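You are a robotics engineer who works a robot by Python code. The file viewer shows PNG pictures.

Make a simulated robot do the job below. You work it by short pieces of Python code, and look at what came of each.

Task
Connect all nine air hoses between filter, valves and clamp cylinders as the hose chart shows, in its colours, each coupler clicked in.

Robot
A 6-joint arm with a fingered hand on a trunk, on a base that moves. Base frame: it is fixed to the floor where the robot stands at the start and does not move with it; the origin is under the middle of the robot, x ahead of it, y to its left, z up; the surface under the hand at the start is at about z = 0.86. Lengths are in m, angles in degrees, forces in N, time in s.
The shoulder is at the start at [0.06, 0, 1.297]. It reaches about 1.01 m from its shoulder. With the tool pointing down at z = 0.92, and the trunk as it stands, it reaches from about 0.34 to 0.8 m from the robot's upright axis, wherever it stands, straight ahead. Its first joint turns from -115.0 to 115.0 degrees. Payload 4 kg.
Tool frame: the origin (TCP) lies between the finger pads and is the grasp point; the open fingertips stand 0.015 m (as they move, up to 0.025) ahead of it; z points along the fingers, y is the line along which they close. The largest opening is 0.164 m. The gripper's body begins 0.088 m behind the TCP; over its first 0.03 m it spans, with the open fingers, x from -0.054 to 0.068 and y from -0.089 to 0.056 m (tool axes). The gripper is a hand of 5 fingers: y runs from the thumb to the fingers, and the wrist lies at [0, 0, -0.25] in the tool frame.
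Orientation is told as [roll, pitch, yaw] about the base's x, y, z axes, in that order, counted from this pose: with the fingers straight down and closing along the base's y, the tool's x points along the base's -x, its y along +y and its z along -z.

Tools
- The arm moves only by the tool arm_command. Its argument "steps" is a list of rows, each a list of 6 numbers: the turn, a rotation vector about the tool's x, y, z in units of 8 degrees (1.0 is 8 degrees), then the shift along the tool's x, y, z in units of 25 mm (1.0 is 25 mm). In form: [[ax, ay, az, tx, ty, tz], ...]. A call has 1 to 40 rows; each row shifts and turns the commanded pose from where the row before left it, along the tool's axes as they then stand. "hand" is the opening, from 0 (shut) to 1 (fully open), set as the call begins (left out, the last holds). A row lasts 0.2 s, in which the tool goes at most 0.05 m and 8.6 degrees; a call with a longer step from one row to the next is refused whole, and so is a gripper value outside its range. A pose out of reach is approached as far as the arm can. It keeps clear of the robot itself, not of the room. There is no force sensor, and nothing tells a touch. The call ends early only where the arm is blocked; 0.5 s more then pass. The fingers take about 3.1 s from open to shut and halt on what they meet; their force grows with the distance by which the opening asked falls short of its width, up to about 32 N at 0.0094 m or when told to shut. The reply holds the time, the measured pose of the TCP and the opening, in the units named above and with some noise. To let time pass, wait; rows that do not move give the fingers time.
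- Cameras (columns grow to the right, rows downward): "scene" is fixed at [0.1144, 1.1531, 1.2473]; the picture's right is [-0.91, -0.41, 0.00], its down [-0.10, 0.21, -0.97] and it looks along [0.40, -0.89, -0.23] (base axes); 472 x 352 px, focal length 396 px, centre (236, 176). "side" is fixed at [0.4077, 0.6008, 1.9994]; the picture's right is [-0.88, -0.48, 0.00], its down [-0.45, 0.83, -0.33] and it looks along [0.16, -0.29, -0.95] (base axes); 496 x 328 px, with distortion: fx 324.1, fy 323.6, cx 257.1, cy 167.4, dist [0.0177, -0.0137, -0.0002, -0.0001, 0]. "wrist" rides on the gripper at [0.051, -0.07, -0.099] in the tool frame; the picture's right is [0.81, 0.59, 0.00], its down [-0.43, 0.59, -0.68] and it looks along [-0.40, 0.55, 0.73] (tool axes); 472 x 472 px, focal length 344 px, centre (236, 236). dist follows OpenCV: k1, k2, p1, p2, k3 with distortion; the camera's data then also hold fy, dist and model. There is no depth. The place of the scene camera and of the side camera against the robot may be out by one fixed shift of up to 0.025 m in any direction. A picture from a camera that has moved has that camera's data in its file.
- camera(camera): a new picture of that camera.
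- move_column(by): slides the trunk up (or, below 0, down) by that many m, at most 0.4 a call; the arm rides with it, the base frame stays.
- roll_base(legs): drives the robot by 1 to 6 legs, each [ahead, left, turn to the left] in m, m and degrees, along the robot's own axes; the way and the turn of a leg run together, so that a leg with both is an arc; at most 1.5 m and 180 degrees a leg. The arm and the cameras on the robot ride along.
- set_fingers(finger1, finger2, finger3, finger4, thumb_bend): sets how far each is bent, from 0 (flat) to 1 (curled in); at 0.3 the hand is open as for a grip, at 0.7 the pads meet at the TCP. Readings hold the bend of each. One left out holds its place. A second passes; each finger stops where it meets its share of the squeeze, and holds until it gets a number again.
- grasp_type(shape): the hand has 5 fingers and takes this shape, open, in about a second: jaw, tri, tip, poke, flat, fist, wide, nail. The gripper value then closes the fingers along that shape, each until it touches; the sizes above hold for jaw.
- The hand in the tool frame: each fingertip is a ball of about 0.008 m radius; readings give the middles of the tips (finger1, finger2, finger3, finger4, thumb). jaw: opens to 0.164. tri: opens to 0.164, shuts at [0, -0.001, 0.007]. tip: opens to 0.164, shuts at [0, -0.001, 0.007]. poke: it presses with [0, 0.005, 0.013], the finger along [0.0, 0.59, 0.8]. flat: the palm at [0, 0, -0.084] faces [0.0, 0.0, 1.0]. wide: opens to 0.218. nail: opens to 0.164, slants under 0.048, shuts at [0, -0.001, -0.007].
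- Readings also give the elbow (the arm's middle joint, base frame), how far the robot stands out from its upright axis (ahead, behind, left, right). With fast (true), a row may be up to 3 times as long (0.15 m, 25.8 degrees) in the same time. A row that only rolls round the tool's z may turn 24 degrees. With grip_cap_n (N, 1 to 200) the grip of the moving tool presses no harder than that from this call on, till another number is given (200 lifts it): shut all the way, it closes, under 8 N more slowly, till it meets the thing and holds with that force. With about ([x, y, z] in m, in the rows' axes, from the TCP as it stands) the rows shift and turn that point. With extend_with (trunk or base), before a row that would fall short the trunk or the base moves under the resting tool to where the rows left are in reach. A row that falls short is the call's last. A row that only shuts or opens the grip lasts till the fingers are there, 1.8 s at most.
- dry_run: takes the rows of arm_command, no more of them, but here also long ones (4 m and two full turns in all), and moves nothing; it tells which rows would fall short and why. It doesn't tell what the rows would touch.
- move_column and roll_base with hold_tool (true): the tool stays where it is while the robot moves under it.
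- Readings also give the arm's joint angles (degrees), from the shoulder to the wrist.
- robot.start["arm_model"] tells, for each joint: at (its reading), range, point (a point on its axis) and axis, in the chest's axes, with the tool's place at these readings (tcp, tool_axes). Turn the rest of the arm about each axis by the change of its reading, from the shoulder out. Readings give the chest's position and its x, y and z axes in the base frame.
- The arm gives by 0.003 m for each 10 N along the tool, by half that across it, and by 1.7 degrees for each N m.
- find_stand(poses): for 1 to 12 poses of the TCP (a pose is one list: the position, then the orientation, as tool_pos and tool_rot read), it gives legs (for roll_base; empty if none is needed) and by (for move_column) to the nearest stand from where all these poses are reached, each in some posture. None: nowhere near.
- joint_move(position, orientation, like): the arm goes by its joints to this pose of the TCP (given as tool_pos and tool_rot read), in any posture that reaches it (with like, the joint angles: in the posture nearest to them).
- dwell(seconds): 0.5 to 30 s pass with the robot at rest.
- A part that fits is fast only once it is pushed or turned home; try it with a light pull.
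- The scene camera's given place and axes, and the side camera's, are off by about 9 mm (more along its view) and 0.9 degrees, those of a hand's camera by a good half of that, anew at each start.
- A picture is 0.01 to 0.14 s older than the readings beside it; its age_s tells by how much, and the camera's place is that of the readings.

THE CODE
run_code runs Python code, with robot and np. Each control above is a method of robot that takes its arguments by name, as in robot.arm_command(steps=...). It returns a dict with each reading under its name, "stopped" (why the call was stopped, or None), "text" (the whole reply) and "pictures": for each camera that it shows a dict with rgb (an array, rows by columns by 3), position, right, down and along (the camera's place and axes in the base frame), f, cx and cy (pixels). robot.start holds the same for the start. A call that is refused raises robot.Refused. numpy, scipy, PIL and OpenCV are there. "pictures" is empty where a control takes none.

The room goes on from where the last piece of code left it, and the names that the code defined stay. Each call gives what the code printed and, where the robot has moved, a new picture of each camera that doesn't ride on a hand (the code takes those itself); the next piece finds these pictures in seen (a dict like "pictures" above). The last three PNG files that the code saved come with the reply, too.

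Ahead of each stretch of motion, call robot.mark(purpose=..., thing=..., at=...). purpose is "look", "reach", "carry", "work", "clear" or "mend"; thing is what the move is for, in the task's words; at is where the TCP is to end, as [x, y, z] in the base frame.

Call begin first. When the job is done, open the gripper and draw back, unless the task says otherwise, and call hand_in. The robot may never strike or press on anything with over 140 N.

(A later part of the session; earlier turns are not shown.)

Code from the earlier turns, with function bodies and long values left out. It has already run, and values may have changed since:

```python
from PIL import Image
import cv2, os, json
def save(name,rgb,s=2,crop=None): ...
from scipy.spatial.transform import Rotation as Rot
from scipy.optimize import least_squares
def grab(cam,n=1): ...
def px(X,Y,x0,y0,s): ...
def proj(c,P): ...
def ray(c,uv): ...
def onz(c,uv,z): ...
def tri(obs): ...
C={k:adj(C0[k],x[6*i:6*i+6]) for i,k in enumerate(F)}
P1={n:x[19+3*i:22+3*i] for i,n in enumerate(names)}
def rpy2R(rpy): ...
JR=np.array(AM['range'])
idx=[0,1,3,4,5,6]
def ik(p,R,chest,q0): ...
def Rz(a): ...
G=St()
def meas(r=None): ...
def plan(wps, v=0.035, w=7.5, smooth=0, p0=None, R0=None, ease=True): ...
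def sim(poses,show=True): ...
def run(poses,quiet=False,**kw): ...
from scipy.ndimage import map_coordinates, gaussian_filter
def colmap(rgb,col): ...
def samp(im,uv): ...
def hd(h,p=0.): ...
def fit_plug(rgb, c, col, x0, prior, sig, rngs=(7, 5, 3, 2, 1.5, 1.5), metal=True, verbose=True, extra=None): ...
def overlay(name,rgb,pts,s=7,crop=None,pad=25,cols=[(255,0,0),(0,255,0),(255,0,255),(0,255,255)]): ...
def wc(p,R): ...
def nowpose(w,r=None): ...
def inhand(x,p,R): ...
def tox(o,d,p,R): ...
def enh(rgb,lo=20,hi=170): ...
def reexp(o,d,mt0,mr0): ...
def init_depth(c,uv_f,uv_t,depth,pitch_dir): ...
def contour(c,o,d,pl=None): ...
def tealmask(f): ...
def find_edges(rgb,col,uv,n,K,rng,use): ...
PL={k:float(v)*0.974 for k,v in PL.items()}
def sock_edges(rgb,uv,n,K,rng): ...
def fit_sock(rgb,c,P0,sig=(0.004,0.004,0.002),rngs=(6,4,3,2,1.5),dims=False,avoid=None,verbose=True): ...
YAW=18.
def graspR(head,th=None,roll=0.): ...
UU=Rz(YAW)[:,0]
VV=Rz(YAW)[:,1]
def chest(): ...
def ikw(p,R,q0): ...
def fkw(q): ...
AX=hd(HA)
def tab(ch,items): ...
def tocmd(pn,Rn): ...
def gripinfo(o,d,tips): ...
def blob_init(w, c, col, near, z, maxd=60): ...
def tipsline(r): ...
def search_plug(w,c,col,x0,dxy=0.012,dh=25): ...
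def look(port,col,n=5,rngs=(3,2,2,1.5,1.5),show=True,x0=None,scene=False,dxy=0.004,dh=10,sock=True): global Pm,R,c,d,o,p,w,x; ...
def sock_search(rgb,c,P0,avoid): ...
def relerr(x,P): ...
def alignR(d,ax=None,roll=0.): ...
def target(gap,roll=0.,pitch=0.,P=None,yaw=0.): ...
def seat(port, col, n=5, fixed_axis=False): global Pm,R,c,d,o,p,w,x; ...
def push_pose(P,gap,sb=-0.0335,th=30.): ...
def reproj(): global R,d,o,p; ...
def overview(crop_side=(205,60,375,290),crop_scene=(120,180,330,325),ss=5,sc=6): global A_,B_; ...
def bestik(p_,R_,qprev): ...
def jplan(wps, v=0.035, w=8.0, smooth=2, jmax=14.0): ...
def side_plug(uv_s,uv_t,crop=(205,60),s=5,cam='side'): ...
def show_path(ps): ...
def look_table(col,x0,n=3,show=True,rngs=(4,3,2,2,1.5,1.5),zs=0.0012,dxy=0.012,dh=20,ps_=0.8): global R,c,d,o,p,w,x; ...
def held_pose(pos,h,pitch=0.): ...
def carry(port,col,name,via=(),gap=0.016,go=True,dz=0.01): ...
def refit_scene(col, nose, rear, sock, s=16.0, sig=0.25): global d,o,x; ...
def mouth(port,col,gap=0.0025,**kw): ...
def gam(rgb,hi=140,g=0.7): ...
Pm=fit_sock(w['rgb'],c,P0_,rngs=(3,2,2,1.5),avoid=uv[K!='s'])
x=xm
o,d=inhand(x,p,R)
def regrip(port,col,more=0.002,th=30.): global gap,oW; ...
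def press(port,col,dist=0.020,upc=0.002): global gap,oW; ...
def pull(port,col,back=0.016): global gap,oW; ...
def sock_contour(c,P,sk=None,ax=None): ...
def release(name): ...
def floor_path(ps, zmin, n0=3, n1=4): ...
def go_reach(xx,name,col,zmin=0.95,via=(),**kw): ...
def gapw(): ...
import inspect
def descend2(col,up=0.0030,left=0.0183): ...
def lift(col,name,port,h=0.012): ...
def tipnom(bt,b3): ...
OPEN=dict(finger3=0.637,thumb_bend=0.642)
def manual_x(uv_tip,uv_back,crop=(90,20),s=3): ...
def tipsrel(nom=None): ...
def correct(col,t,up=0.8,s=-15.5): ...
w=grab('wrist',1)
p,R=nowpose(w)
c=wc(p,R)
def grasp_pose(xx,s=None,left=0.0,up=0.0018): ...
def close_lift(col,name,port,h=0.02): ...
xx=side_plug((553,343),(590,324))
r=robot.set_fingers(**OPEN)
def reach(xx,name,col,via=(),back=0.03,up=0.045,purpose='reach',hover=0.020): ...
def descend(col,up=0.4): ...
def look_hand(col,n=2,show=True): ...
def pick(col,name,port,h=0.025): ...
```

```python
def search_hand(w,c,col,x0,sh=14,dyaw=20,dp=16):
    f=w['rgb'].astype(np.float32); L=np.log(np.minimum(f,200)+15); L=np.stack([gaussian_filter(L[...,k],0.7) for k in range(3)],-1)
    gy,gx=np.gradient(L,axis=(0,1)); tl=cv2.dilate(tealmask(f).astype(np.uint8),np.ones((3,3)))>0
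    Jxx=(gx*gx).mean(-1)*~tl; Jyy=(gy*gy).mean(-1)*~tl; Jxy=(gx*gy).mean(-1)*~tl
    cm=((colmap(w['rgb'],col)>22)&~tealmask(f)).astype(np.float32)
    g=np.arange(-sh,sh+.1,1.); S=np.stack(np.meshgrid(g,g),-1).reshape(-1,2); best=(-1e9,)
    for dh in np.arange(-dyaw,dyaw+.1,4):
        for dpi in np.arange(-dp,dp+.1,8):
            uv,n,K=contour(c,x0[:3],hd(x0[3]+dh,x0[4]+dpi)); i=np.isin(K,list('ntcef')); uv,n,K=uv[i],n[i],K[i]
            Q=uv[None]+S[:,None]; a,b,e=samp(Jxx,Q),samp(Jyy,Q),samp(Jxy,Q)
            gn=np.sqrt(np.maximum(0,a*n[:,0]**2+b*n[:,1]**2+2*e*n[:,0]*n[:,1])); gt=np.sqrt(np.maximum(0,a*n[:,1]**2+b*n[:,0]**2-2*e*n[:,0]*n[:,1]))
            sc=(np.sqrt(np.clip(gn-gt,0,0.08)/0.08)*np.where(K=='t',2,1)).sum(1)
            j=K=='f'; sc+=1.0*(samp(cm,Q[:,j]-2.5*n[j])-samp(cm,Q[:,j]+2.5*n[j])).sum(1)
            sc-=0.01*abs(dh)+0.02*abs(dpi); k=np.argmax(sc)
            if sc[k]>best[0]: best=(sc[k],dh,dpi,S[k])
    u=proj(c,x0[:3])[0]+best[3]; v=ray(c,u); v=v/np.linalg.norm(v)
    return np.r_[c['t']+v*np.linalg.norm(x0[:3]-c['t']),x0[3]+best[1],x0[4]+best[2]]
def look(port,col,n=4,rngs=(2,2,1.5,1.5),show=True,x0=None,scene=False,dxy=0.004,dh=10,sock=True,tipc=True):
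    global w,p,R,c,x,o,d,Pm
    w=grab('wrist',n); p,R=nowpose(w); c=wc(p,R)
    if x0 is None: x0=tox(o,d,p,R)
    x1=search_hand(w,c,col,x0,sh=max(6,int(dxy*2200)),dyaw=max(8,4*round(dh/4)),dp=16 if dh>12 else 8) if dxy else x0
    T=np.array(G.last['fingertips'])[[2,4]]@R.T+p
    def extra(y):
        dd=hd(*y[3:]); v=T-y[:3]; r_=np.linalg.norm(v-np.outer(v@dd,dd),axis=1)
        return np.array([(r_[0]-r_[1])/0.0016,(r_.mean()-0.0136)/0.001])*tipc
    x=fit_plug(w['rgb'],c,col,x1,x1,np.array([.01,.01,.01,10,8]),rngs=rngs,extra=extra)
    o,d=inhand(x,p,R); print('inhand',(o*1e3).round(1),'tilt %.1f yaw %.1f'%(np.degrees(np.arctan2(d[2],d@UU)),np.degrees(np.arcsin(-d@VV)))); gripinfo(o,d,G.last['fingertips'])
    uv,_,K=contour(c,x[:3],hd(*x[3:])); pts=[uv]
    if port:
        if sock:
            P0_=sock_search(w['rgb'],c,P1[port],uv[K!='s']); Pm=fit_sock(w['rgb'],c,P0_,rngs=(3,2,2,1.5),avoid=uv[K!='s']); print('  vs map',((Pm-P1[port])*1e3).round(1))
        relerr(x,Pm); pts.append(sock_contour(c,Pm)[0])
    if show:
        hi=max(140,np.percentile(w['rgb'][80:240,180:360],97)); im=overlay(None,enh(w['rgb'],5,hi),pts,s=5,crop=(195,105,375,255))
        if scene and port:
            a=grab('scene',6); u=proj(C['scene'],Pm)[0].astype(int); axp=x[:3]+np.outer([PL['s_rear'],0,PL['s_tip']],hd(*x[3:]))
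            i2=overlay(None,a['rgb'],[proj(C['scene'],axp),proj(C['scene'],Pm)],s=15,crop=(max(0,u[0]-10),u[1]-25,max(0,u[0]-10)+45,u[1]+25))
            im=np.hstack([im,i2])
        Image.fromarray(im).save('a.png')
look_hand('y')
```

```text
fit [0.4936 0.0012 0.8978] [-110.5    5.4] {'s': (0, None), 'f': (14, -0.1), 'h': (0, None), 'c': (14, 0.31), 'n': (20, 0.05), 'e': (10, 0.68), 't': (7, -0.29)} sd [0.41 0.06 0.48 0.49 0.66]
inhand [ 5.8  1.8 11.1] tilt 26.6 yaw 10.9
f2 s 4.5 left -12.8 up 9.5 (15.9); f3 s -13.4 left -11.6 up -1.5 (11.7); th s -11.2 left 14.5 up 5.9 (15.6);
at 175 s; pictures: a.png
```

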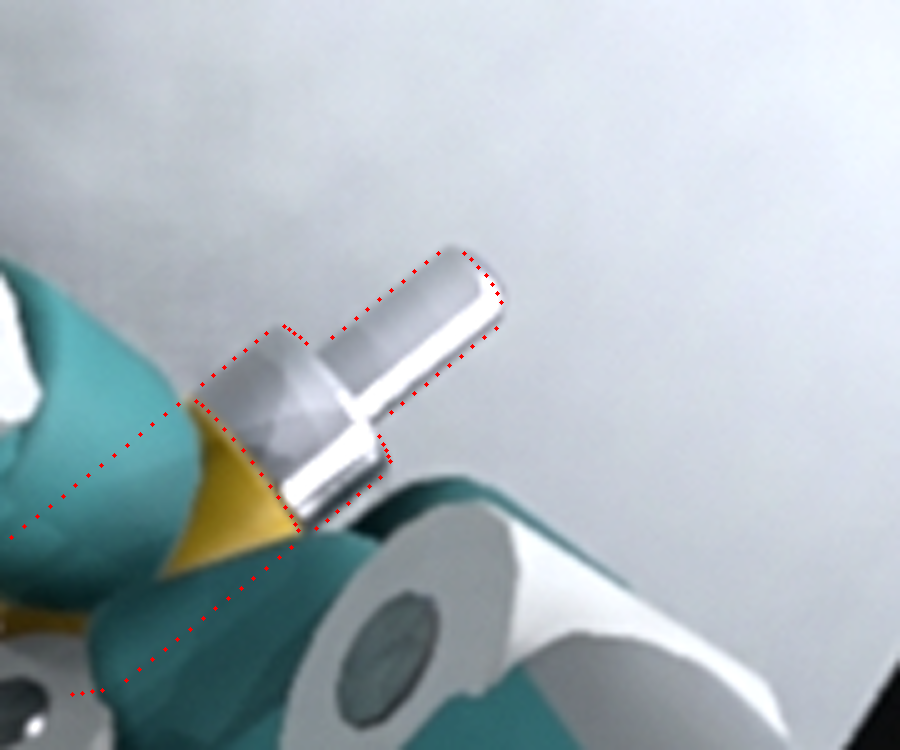

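```python
ps=carry('ZO','y','yellow hose coupler to Z OPEN',via=[([0.52,0.04,0.945],215),([0.59,0.07,0.975],120),([0.68,0.055,0.965],40)],go=True)
```

```text
rows 36 qmin [ -13.   26.   89.  -23.   23. -137.] qmax [  4.  42. 106.  29.  76.  92.]  zmin 0.907 zmax 0.979
[[ 5.01000e-01  1.00000e-02  9.07000e-01 -1.23416e+02]
 [ 5.18000e-01  3.10000e-02  9.34000e-01 -1.45232e+02]
 [ 5.33000e-01  4.90000e-02  9.52000e-01 -1.68312e+02]
 [ 5.44000e-01  5.60000e-02  9.55000e-01  1.68322e+02]
 [ 5.60000e-01  6.10000e-02  9.63000e-01  1.44857e+02]
 [ 5.82000e-01  6.20000e-02  9.75000e-01  1.20967e+02]
 [ 6.07000e-01  6.10000e-02  9.76000e-01  9.65870e+01]
 [ 6.31000e-01  6.00000e-02  9.68000e-01  7.28210e+01]
 [ 6.54000e-01  5.60000e-02  9.68000e-01  4.91120e+01]
 [ 6.76000e-01  4.80000e-02  9.66000e-01  2.58510e+01]
 [ 7.12000e-01  4.20000e-02  9.41000e-01  6.95000e+00]
 [ 7.53000e-01  4.60000e-02  9.23000e-01 -5.38200e+00]]
t 182.4 stopped None pos [0.7661, 0.0476, 0.917] err mm [ 0.5  0.4 -1.2] deg [-0.1 -0.  -0.1] q [-5.3, 41.6, 0.0, 88.8, -11.1, 23.8, 91.9]
t 182.4 bend [1.0, 0.64, 0.69, 0.84, 0.68] f2 [12.  16.1  5.7] f3 [-6.6  7.8  5.8] th [ -0.8 -14.4   5.6] f3-th 22.9
fit [0.7806 0.0521 0.9089] [ 9.1 22.5] {'s': (0, None), 'f': (0, None), 'h': (4, -0.14), 'c': (0, None), 'n': (2, -0.09), 'e': (0, None), 't': (5, 0.02)} sd [0.86 1.07 1.32 4.25 4.92]
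inhand [10.3 -2.4 13.8] tilt 3.4 yaw 13.4
f2 s 2.7 left -18.1 up 8.6 (20.1); f3 s -16.4 left -11.4 up 7.3 (13.5); th s -12.5 left 11.2 up 7.4 (13.4); 
sock [0.8139 0.0508 0.9097] d [ 0.3 -0.3 -0.3] {'o': (12, -0.03), 'r': (14, -0.03), 'd': (24, -0.11)} sd [0.13 0.15 0.22]
  vs map [-2.  -1.2 -0.3]
tip-sock along,left,up mm [-11.    5.9   8.4] yaw 3.6 pitch 22.5
at 182 s; pictures: scene, side, a.png
```

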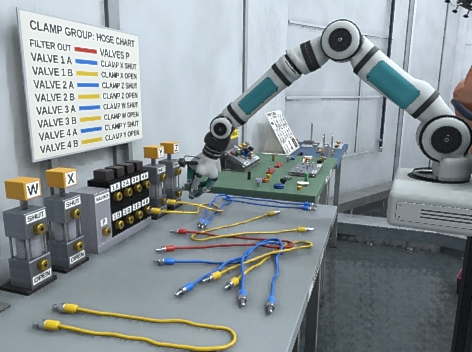

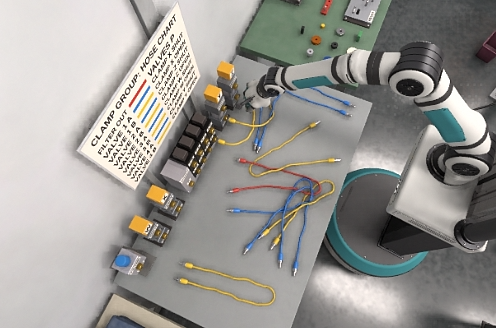

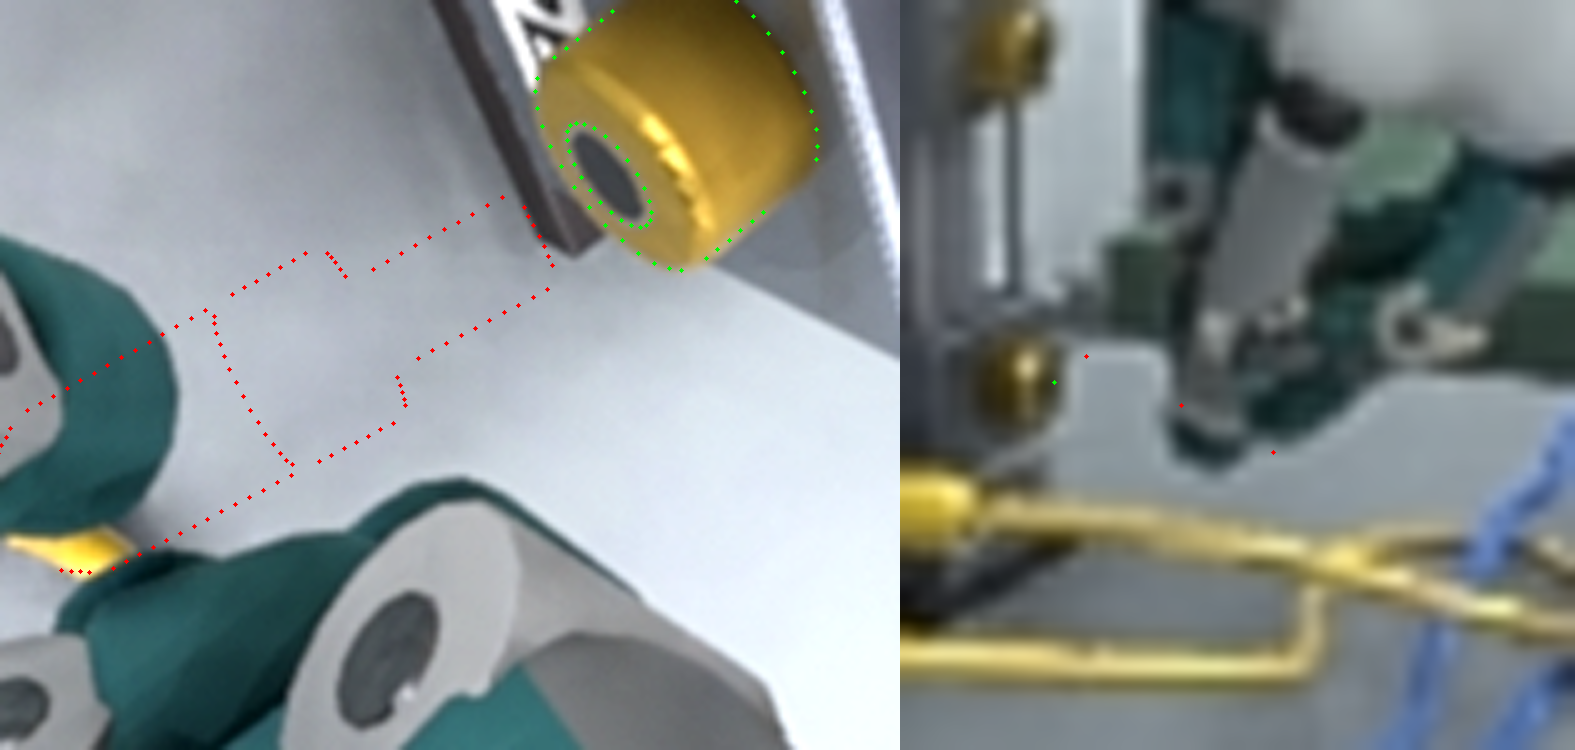

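```python
overview()
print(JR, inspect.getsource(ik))
```

```text
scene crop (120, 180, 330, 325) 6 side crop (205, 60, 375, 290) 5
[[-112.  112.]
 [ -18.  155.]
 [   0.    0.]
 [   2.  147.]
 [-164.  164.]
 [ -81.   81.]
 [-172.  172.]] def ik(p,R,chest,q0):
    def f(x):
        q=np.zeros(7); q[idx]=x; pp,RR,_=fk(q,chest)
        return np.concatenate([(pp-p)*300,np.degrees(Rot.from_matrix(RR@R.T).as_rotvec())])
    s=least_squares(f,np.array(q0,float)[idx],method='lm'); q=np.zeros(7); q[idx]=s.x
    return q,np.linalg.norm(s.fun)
at 182 s; pictures: sc.png, sd.png
```

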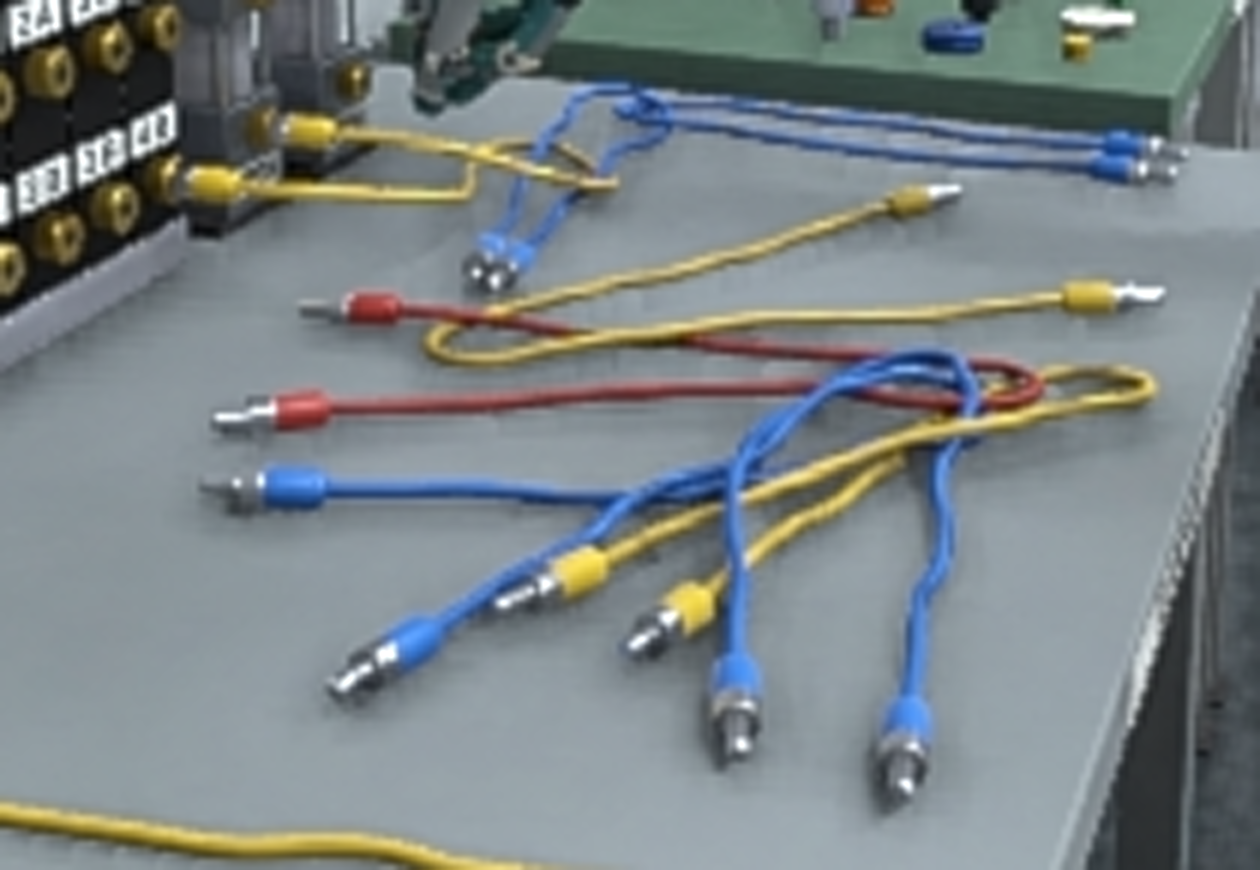

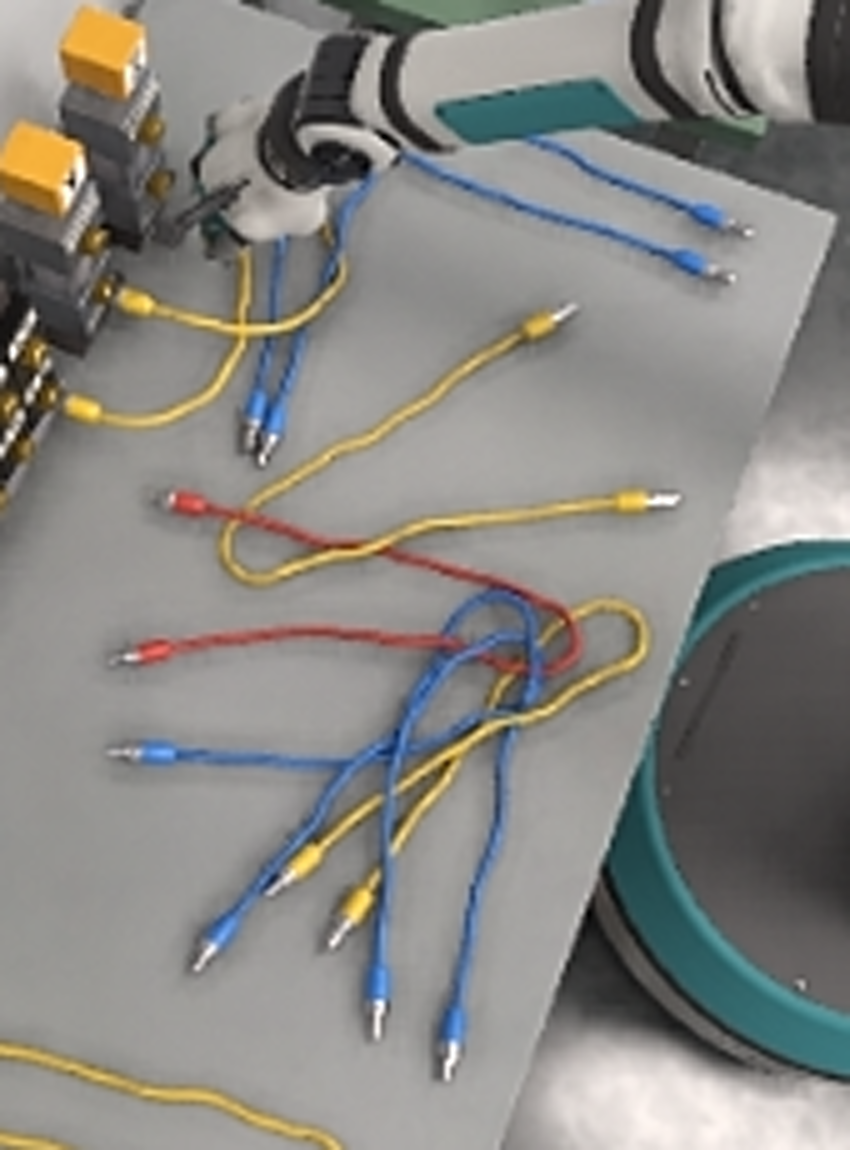

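```python
xx=side_plug((539,325),(578,305))
def ik_at(base,p_,R_,q0,z=1.137):
    A=Rz(base[2]); return ik(A.T@(p_-np.array([base[0],base[1],z])),A.T@R_,np.zeros(3),q0)
o_n=np.array([0.0058,0.0018,0.0111]); d_n=d.copy()
t_=np.radians(26.6); y_=np.radians(10.9); d_n=np.cos(y_)*(np.cos(t_)*UU+np.sin(t_)*np.array([0,0,1.]))-np.sin(y_)*VV
def port_pose_n(port,gap=-0.015):
    Rn=alignR(d_n,AX); return P1[port]-AX*gap-Rn@(o_n+d_n*PL['s_tip']),Rn
for base in [(-0.03,0.40,0),(-0.03,0.45,0),(-0.03,0.50,0),(-0.03,0.55,0),(-0.03,0.5,-25)]:
    for z in (1.137,1.05):
        s=''
        for dh in (0,8):
            x2=xx.copy(); x2[3]+=dh; q,e=ik_at(base,*grasp_pose(x2),[35+base[2],45,0,80,-30,50,175],z); s+=' pick%+d %s %.1f'%(dh,q[idx].round(0),e)
        q,e=ik_at(base,*port_pose_n('ZO',-0.025),[35+base[2],60,0,50,-30,40,60],z)
        print(base,z,s,'ZO',q[idx].round(0),round(e,1))
```

```text
plug [ 5.093000e-01 -9.100000e-03  8.685000e-01 -1.222791e+02  0.000000e+00] L 0.035
(-0.03, 0.4, 0) 1.137  pick+0 [ 27.  51.  81. -39.  58. 191.] 0.0 pick+8 [ 27.  48.  86. -42.  53. 187.] 0.0 ZO [27. 71. 35. 12. 50. 45.] 0.0
(-0.03, 0.4, 0) 1.05  pick+0 [ 27.  43.  81. -36.  64. 185.] 0.0 pick+8 [ 27.  40.  86. -38.  59. 181.] 0.0 ZO [27. 67. 30. 11. 58. 47.] 0.0
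(-0.03, 0.45, 0) 1.137  pick+0 [ 31.  54.  74. -38.  59. 186.] 0.0 pick+8 [ 31.  52.  80. -41.  53. 182.] 0.0 ZO [30. 84. 12. 12. 59. 44.] 1.7
(-0.03, 0.45, 0) 1.05  pick+0 [ 31.  47.  74. -36.  65. 180.] 0.0 pick+8 [ 31.  44.  80. -38.  59. 176.] 0.0 ZO [30. 77. 12. 12. 65. 45.] 2.6
(-0.03, 0.5, 0) 1.137  pick+0 [ 35.  59.  65. -38.  60. 180.] 0.0 pick+8 [ 35.  56.  72. -40.  54. 176.] 0.0 ZO [33. 84. 12. 14. 56. 40.] 6.8
(-0.03, 0.5, 0) 1.05  pick+0 [ 35.  52.  66. -35.  66. 175.] 0.0 pick+8 [ 35.  48.  72. -37.  60. 171.] 0.0 ZO [33. 78. 12. 13. 61. 42.] 7.6
(-0.03, 0.55, 0) 1.137  pick+0 [ 38.  65.  54. -36.  63. 174.] 0.0 pick+8 [ 38.  61.  62. -39.  56. 170.] 0.0 ZO [36. 85. 12. 15. 52. 37.] 12.4
(-0.03, 0.55, 0) 1.05  pick+0 [ 38.  58.  55. -35.  68. 169.] 0.0 pick+8 [ 38.  53.  62. -36.  61. 165.] 0.0 ZO [36. 79. 12. 14. 57. 39.] 13.0
(-0.03, 0.5, -25) 1.137  pick+0 [  8.  57.  68. -38.  60. 183.] 0.0 pick+8 [  8.  54.  74. -41.  54. 179.] 0.0 ZO [ 6. 84. 12. 13. 57. 42.] 5.2
(-0.03, 0.5, -25) 1.05  pick+0 [  8.  50.  68. -35.  66. 178.] 0.0 pick+8 [  8.  47.  74. -37.  60. 173.] 0.0 ZO [ 6. 78. 12. 12. 62. 44.] 6.1
at 182 s; pictures: none, as the robot has not moved
```

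```python
FLIP=True
def flipq(q):
    q=np.array(q,float); q[4]=(q[4]+360)%360-180; q[5]=-q[5]; q[6]=(q[6]+360)%360-180; return q
def bestik(p_,R_,qprev):
    ch,A=chest(); v=A.T@(p_-ch); j1=-np.degrees(np.arctan2(v[1],v[0]-0.06)); cands=[]
    seeds=[flipq(qprev) if qprev[5]<0 else qprev]+[[j1,45,0,90,j5,40,j7] for j5 in (0,45,-45) for j7 in (-110,0,110)]
    for s_ in seeds:
        q,e=ikw(p_,R_,s_)
        q[[4,6]]=(q[[4,6]]+180)%360-180
        if e<0.05 and q[5]>-2 and q[3]>3 and abs(q[4])<120 and abs(q[0])<112: return flipq(q) if FLIP else q
        cands.append((e,q))
    raise RuntimeError('no ik %s'%cands[0][1].round(0))
q0=np.array(G.last['joint angles'])
pg,Rg=grasp_pose(xx); print('pick',bestik(pg,Rg,q0).round(0))
def held_n(pos,h): Rn=alignR(d_n,hd(h)); return np.array(pos,float)-Rn@o_n,Rn
for pos,h in [([0.509,-0.009,0.89],249),([0.56,-0.01,0.93],265),([0.64,0.04,0.94],292),([0.70,0.14,0.945],322),([0.715,0.26,0.935],350)]:
    print(pos,h,bestik(*held_n(pos,h),q0).round(0))
print('B2',bestik(*port_pose_n('B2',0.016),q0).round(0),bestik(*port_pose_n('B2',-0.02),q0).round(0))
pa=np.array([0.64,0.045,1.02]); qa=ikw(pa,G.R,q0)[0]; pb=pg+[0,0,0.09]-hd(xx[3])*0.02; qb=bestik(pb,Rg,q0); print(qa.round(0),qb.round(0))
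for k in np.linspace(0,1,9): print(fkw(qa+(qb-qa)*k)[0].round(3),end=' ')
```

```text
pick [-12.  40.   0. 102. 155. -64.  42.]
[0.509, -0.009, 0.89] 249 [-11.  34.   0. 105. 158. -61.  39.]
[0.56, -0.01, 0.93] 265 [-11.  33.   0. 101. 153. -62.  25.]
[0.64, 0.04, 0.94] 292 [-16.  36.   0.  93. 148. -58.   6.]
[0.7, 0.14, 0.945] 322 [-23.  40.   0.  86. 146. -50. -15.]
[0.715, 0.26, 0.935] 350 [-29.  43.   0.  83. 148. -41. -36.]
B2 [-31.  51.   0.  71. 154. -38. -54.] [-30.  57.   0.  60. 157. -42. -59.]
[ -7.  15.   0. 113. -11.  26.  93.] [-14.  32.   0.  99. 157. -75.  39.]
[0.64  0.045 1.02 ] [0.69  0.092 1.041] [0.738 0.101 1.071] [0.77  0.074 1.092] [0.775 0.027 1.093] [ 0.747 -0.02   1.071] [ 0.688 -0.045  1.032] [ 0.609 -0.033  0.992] [0.526 0.017 0.969]
at 182 s; pictures: none, as the robot has not moved
```

```python
def R2rpy(R_):
    s=least_squares(lambda a:Rot.from_matrix(rpy2R(a)@R_.T).as_rotvec(),Rot.from_matrix(R_@rpy2R([0,0,0]).T).as_euler('xyz',degrees=True)); assert s.cost<1e-10; return [float(v) for v in s.x]
def jmove(p_,R_,q):
    r=robot.joint_move(position=[float(v) for v in p_],orientation=R2rpy(R_),like=[float(v) for v in q]); G.last=r; G.p,G.R=np.array(p_),R_
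    pm,Rm=meas(r); print('t',r['clock'],r['stopped'],'q',r['joint angles'],'err',((pm-G.p)*1e3).round(1),np.degrees(Rot.from_matrix(Rm@G.R.T).as_rotvec()).round(1))
    if r['stopped']: G.p,G.R=pm,Rm
    return r
pa=np.array([0.58,0.045,1.01]); qa=ikw(pa,G.R,q0)[0]; pb=pg+[0,0,0.08]-hd(xx[3])*0.02; qb=bestik(pb,Rg,q0); print(qa.round(0),qb.round(0))
print(np.array([fkw(qa+(qb-qa)*k)[0] for k in np.linspace(0,1,9)]).max(0))
robot.mark(purpose='mend',thing='yellow hose coupler (slipped out)',at=[float(v) for v in pg])
r=robot.set_fingers(**OPEN); G.last=r; tipsline(r)
ps=plan([(G.p+[-0.03,0,0.025],G.R,0.02),(pa,G.R,0.04)],smooth=1); sim(ps); r=run(ps)
r=jmove(pb,Rg,qb)
```

```text
[ -8.   8.   0. 124. -15.  22.  97.] [-14.  33.   0.  99. 157. -74.  39.]
[0.74354634 0.09658039 1.08380701]
t 183.5 bend [1.0, 0.64, 0.63, 0.84, 0.64] f2 [12.  16.1  5.7] f3 [-13.3  17.9   7. ] th [ -0.3 -19.9   6.1] f3-th 40.0
rows 8 min [ -8.   8.   0.  90. -15.  21.  92.] max [ -5.  40.   0. 124. -11.  24.  97.] end [ -8.   8.   0. 124. -15.  22.  97.] err 0.0 maxstep 6.7
t 185.6 stopped None pos [0.5807, 0.0456, 1.0087] err mm [ 0.7  0.6 -1.3] deg [-0.1 -0.1 -0.1] q [-7.5, 8.3, 0.0, 124.8, -14.9, 21.5, 97.5]
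t 191.2 None q [-13.4, 32.8, 0.0, 99.1, 157.5, -73.5, 39.2] err [0.  0.7 0.4] [-0.1  0.2 -0.1]
at 191 s; pictures: scene, side
```

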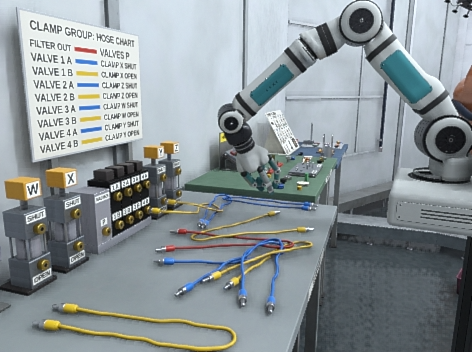

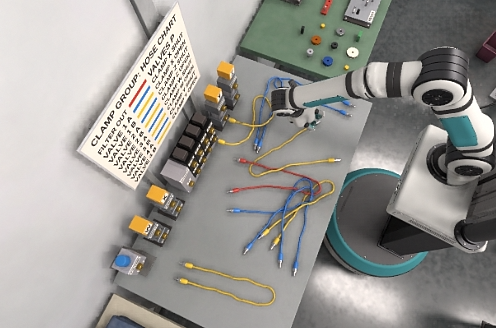

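```python
robot.mark(purpose='reach',thing='yellow hose coupler for valve 2B',at=[float(v) for v in pg])
ps=plan([(pg+[0,0,0.02]-hd(xx[3])*0.01,Rg,0.018)],smooth=1); r=run(ps)
look_table('y',xx); print(tipsrel(OPEN).round(1))
t=tipsrel(OPEN).mean(0)
if abs(t[1])<8 and abs(t[0]+23)<9:
    pick('y','yellow hose coupler to valve 2B','B2')
```

```text
t 192.7 stopped None pos [0.5197, 0.0085, 0.8987] err mm [-0.9 -0.2  0.1] deg [-0.1  0.1 -0.1] q [-12.7, 38.2, 0.0, 100.8, 155.9, -66.8, 41.8]
off [-1.1  0.3 -0.7] fit [ 0.5086 -0.0079  0.869 ] [-121.4    0. ] {'s': (16, -0.05), 'f': (15, 0.0), 'h': (4, 0.01), 'c': (14, -0.03), 'n': (19, -0.06), 'e': (8, 0.07), 't': (7, 0.08)} sd [0.38 0.04 0.47 0.32 0.4 ]
a.png crop (90, 20, 400, 300) s 3
[[-22.5 -19.   19.3]
 [-21.3  19.5  19.7]]
t 194.1 stopped None pos [0.5158, 0.0026, 0.8796] err mm [0.4 1.4 0.1] deg [-0.5  0.3 -0.2] q [-12.3, 39.5, 0.0, 102.1, 154.8, -64.2, 42.2]
off [-0.2  1.3 -0.2] fit [ 0.5091 -0.008   0.8692] [-121.6    0.2] {'s': (9, -0.27), 'f': (15, -0.01), 'h': (3, 0.1), 'c': (13, 0.01), 'n': (20, -0.07), 'e': (10, 0.13), 't': (7, -0.0)} sd [0.29 0.04 0.36 0.26 0.39]
a.png crop (90, 20, 400, 300) s 3
nom f3 [-14.1 -19.8   0.5] th [-13.6  18.7   1. ]
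t 195.3 bend [1.0, 0.64, 0.67, 0.84, 0.7] f2 [12.  16.1  5.7] f3 [-4.1  9.4  8.4] th [  0.2 -14.1   3.6] f3-th 24.4
t 196.5 bend [1.0, 0.64, 0.67, 0.84, 0.7] f2 [12.  16.1  5.7] f3 [-5.3  9.9  9.3] th [  0.5 -15.6   4.1] f3-th 26.7
fit [ 0.5126 -0.0109  0.8951] [-104.6    1.3] {'s': (10, -0.17), 'f': (14, -0.08), 'h': (2, 0.54), 'c': (14, 0.19), 'n': (20, -0.06), 'e': (10, 0.94), 't': (7, -0.4)} sd [0.29 0.06 0.36 0.39 0.53]
inhand [ 6.9 -2.8 15.1] tilt 30.9 yaw 16.9
f2 s -0.7 left -17.0 up 13.6 (21.8); f3 s -13.8 left -12.4 up 1.1 (12.5); th s -10.7 left 13.9 up 4.3 (14.5);
at 197 s; pictures: scene, side, a.png
```

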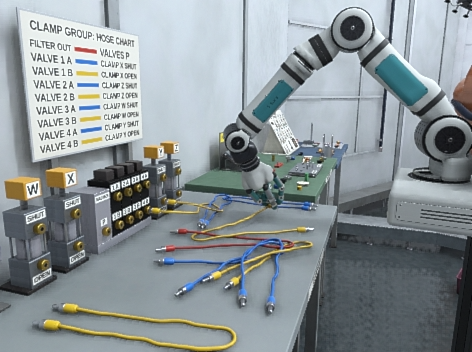

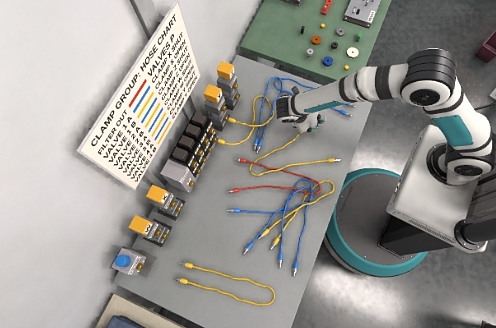

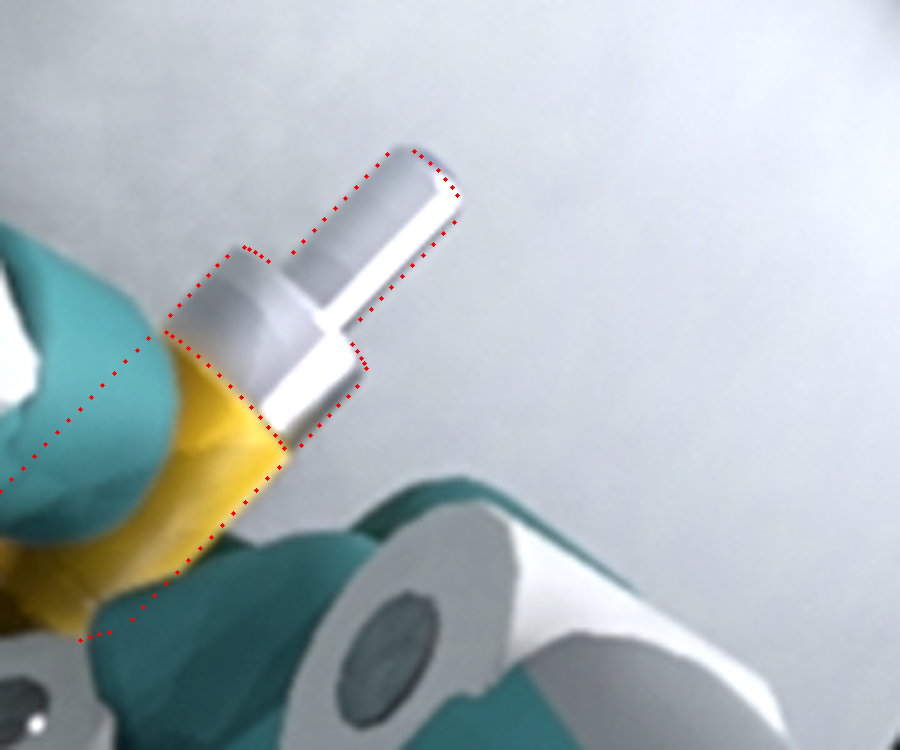

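```python
ps=jplan([held_pose([0.555,-0.015,0.928],268),held_pose([0.635,0.03,0.94],295),held_pose([0.69,0.12,0.945],320)],v=0.026,w=6); show_path(ps)
r=run(ps); tipsline(r); look(None,'y',dxy=0.007,dh=24); overview()
```

```text
rows 13 qmin [-23.  35.  88. 141. -66.  -4.] qmax [-12.  39. 102. 155. -54.  39.]  zmin 0.908 zmax 0.955
[[ 5.20000e-01  1.00000e-03  9.08000e-01 -1.19853e+02]
 [ 5.69000e-01  5.00000e-03  9.39000e-01 -1.03852e+02]
 [ 6.16000e-01  3.30000e-02  9.47000e-01 -8.65540e+01]
 [ 6.57000e-01  8.50000e-02  9.52000e-01 -6.87290e+01]
 [ 6.79000e-01  1.28000e-01  9.55000e-01 -5.69070e+01]]
t 199.6 stopped None pos [0.6796, 0.1287, 0.9548] err mm [ 0.6  0.7 -0.3] deg [-0.3 -0.   0.2] q [-23.2, 38.9, 0.0, 88.9, 140.7, -53.3, -3.7]
t 199.6 bend [1.0, 0.64, 0.68, 0.84, 0.7] f2 [12.  16.1  5.7] f3 [-2.9  8.8  8.2] th [  0.5 -15.6   4.1] f3-th 25.0
fit [0.6919 0.1212 0.9466] [-37.2   8.1] {'s': (9, -0.29), 'f': (15, -0.02), 'h': (2, 0.15), 'c': (14, -0.2), 'n': (20, 0.56), 'e': (9, -0.06), 't': (6, 0.06)} sd [0.12 0.28 0.34 0.52 0.56]
inhand [ 8.5 -4.  13.6] tilt 22.6 yaw 19.3
f2 s -0.5 left -18.9 up 11.0 (21.9); f3 s -13.2 left -12.0 up 2.4 (12.2); th s -10.4 left 12.7 up 4.5 (13.5); 
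scene crop (120, 180, 330, 325) 6 side crop (205, 60, 375, 290) 5
at 202 s; pictures: scene, side, a.png, sc.png, sd.png
```

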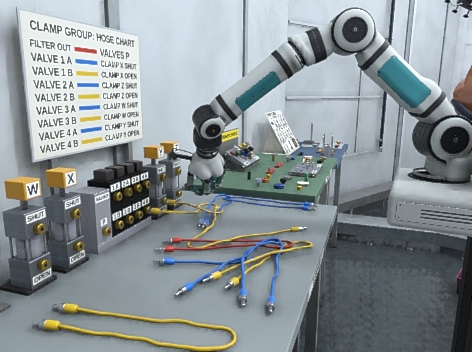

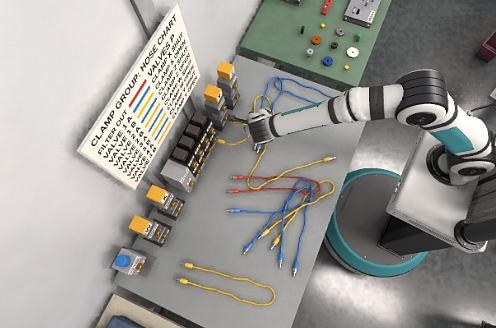

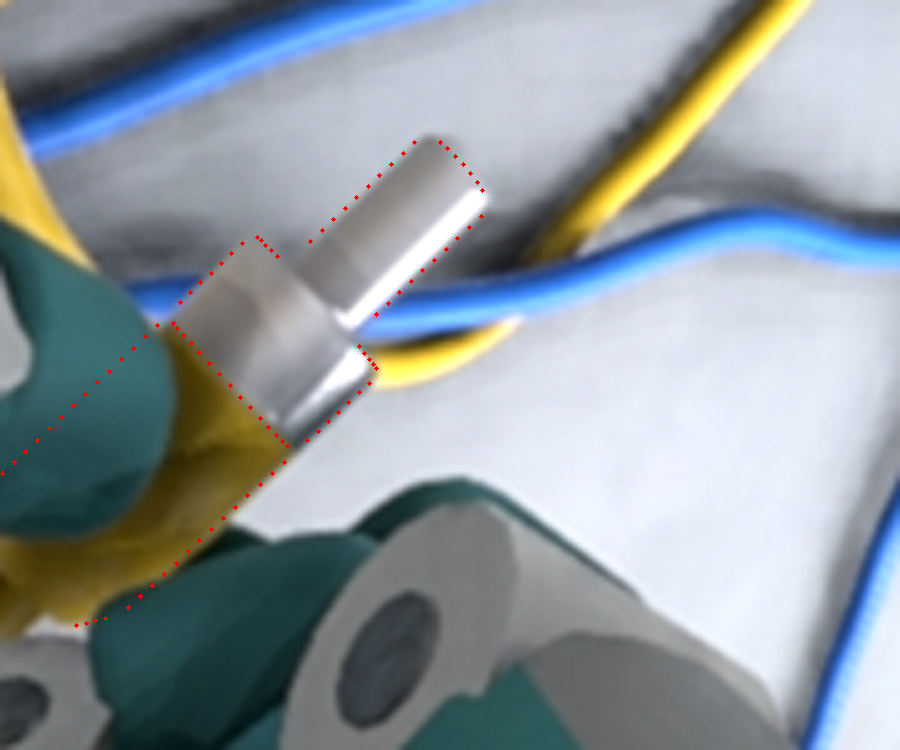

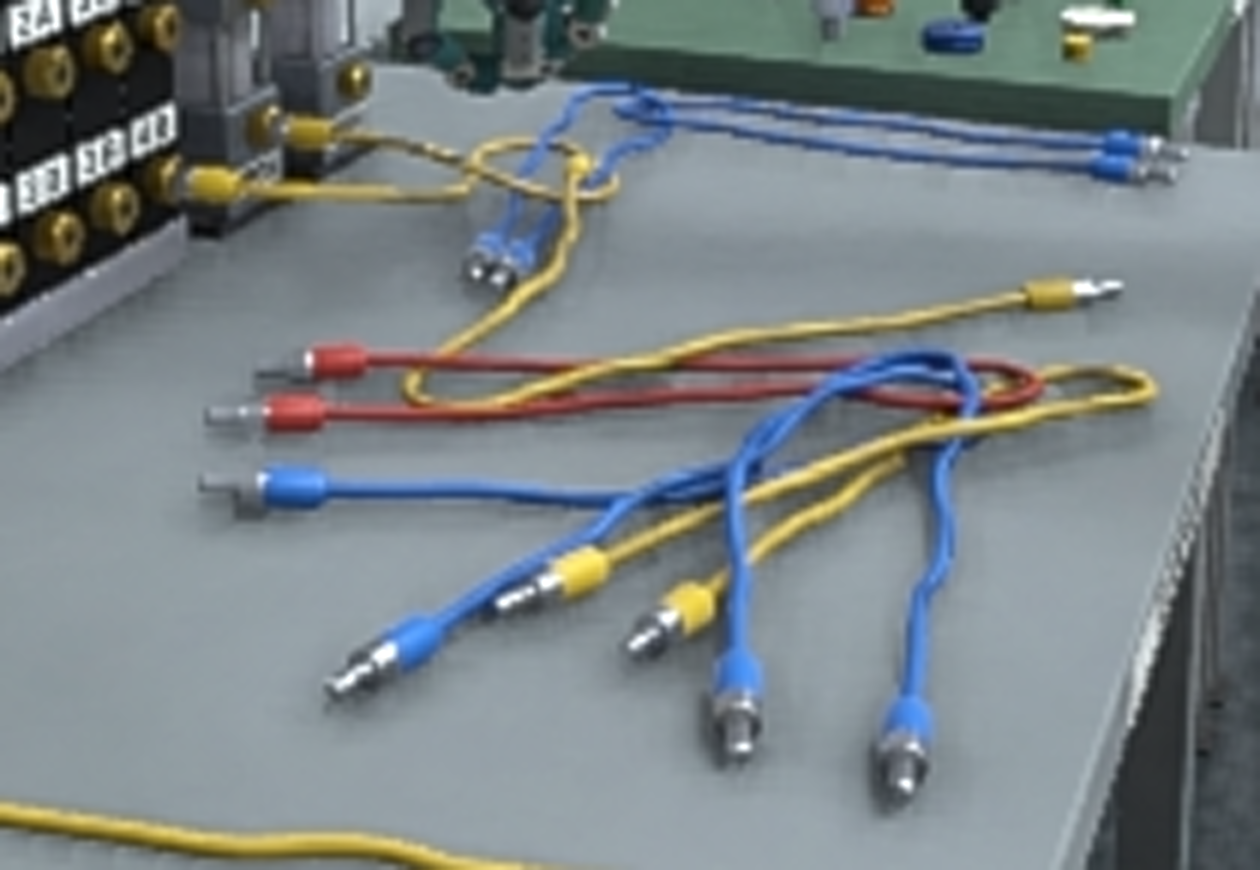

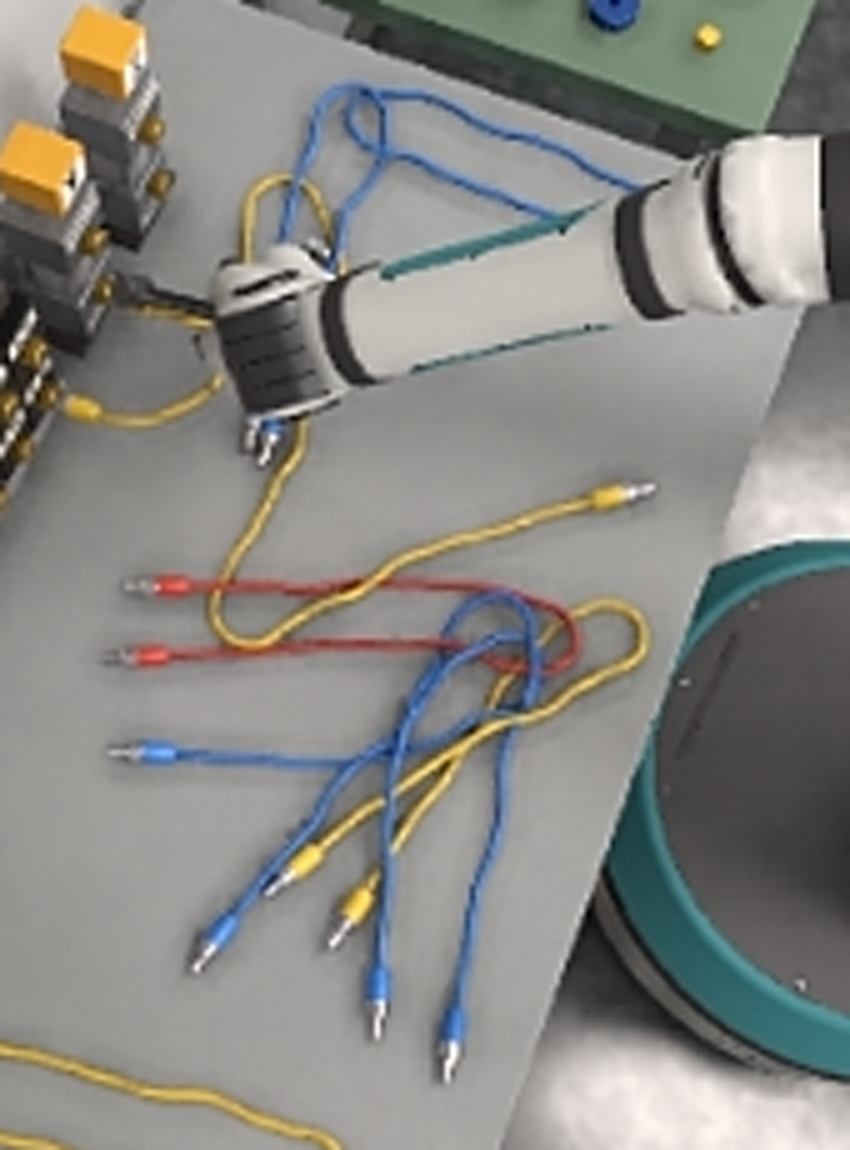

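```python
r=robot.dwell(seconds=0.5); G.last=r; tipsline(r)
ww=grab('wrist',3); save('a.png',ww['rgb'],2)
```

```text
t 202.1 bend [1.0, 0.64, 0.73, 0.84, 0.66] f2 [12.  16.1  5.7] f3 [-1.2  1.1  4.1] th [  0.  -12.5   2.8] f3-th 13.7
at 202 s; pictures: scene, side, a.png
```

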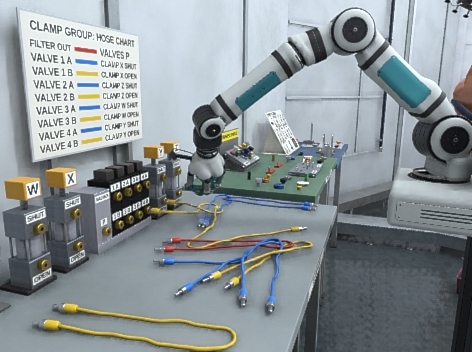

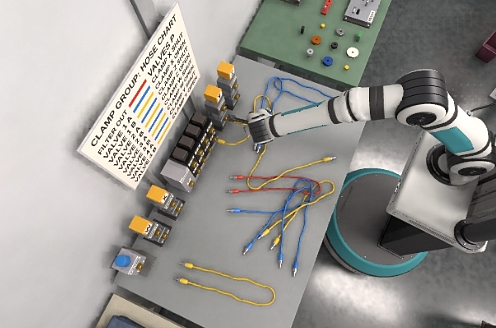

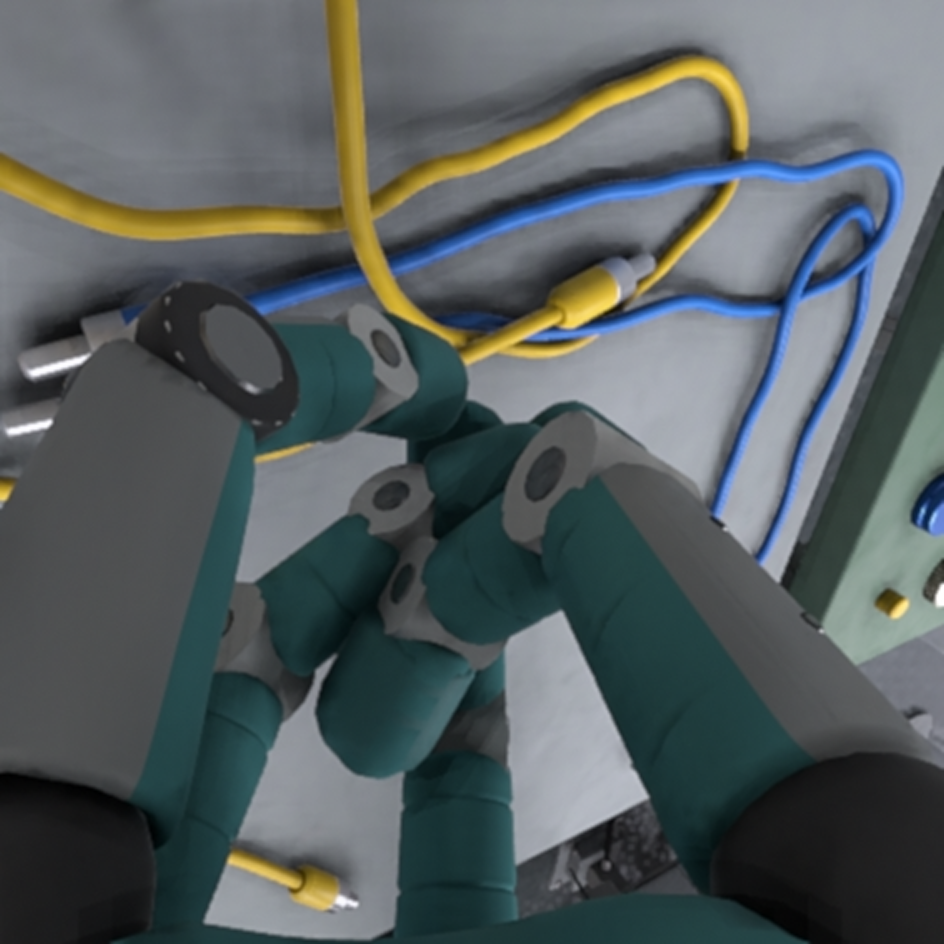

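```python
w=grab('wrist',4); p,R=nowpose(w); c=wc(p,R)
save('a.png',w['rgb'],8,(230,100,350,200))
a=grab('scene',8); save('b.png',a['rgb'],16,(185,190,245,235))
```

```text
at 202 s; pictures: a.png, b.png
```

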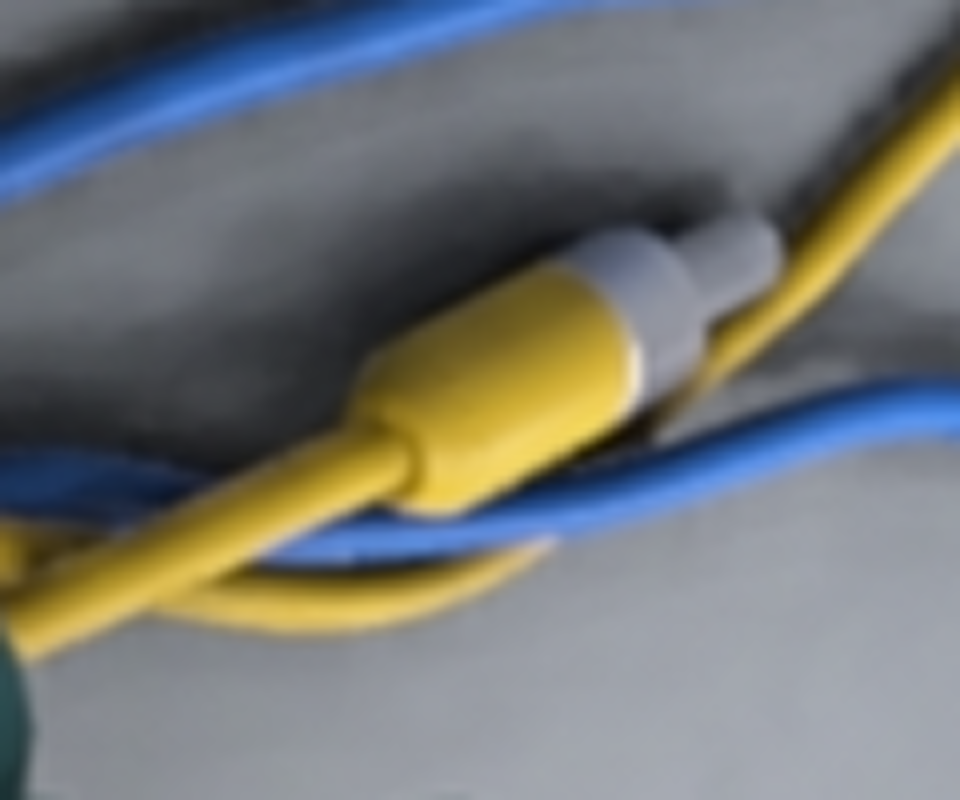

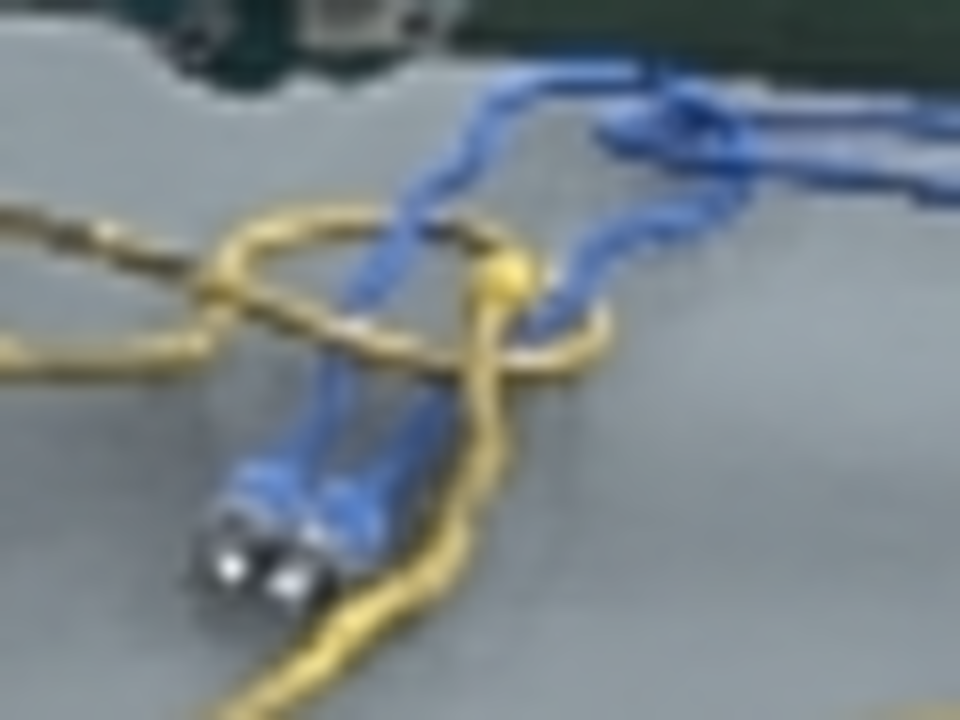

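```python
uf=px(580,345,230,100,8); ut=px(760,245,230,100,8)
for z0 in (0.869,0.878):
    a_=onz(c,uf,z0); b_=onz(c,ut,z0-0.003); x0=np.r_[a_,np.degrees(np.arctan2(*(b_-a_)[[1,0]])),-7]
    x=fit_plug(w['rgb'],c,'y',x0,x0,np.array([.02,.02,.02,20,15]),rngs=(4,3,2,2,1.5,1.5))
overlay('a.png',w['rgb'],[contour(c,x[:3],hd(*x[3:]))[0]],s=8,crop=(230,100,350,200))
print('tri sleeve',tri([(c,px(480,400,230,100,8)),(C['scene'],px(505,280,185,190,16))]).round(4))
print('tri Yc x Yd',tri([(c,px(40,590,230,100,8)),(C['scene'],px(487,355,185,190,16))]).round(4))
```

```text
fit [0.695  0.0349 0.8781] [-70.8 -17.7] {'s': (28, 0.04), 'f': (15, 0.14), 'h': (8, 0.14), 'c': (14, -0.33), 'n': (16, -0.28), 'e': (0, None), 't': (6, 0.14)} sd [0.18 0.94 1.   0.4  0.59]
fit [0.6951 0.035  0.8782] [-70.8 -17.7] {'s': (28, 0.05), 'f': (15, 0.13), 'h': (8, 0.15), 'c': (14, -0.33), 'n': (16, -0.28), 'e': (0, None), 't': (6, 0.14)} sd [0.18 0.93 1.   0.4  0.59]
a.png crop (230, 100, 350, 200) s 8
tri sleeve [0.6897 0.0384 0.8746]
tri Yc x Yd [0.6721 0.078  0.8734]
at 202 s; pictures: a.png
```

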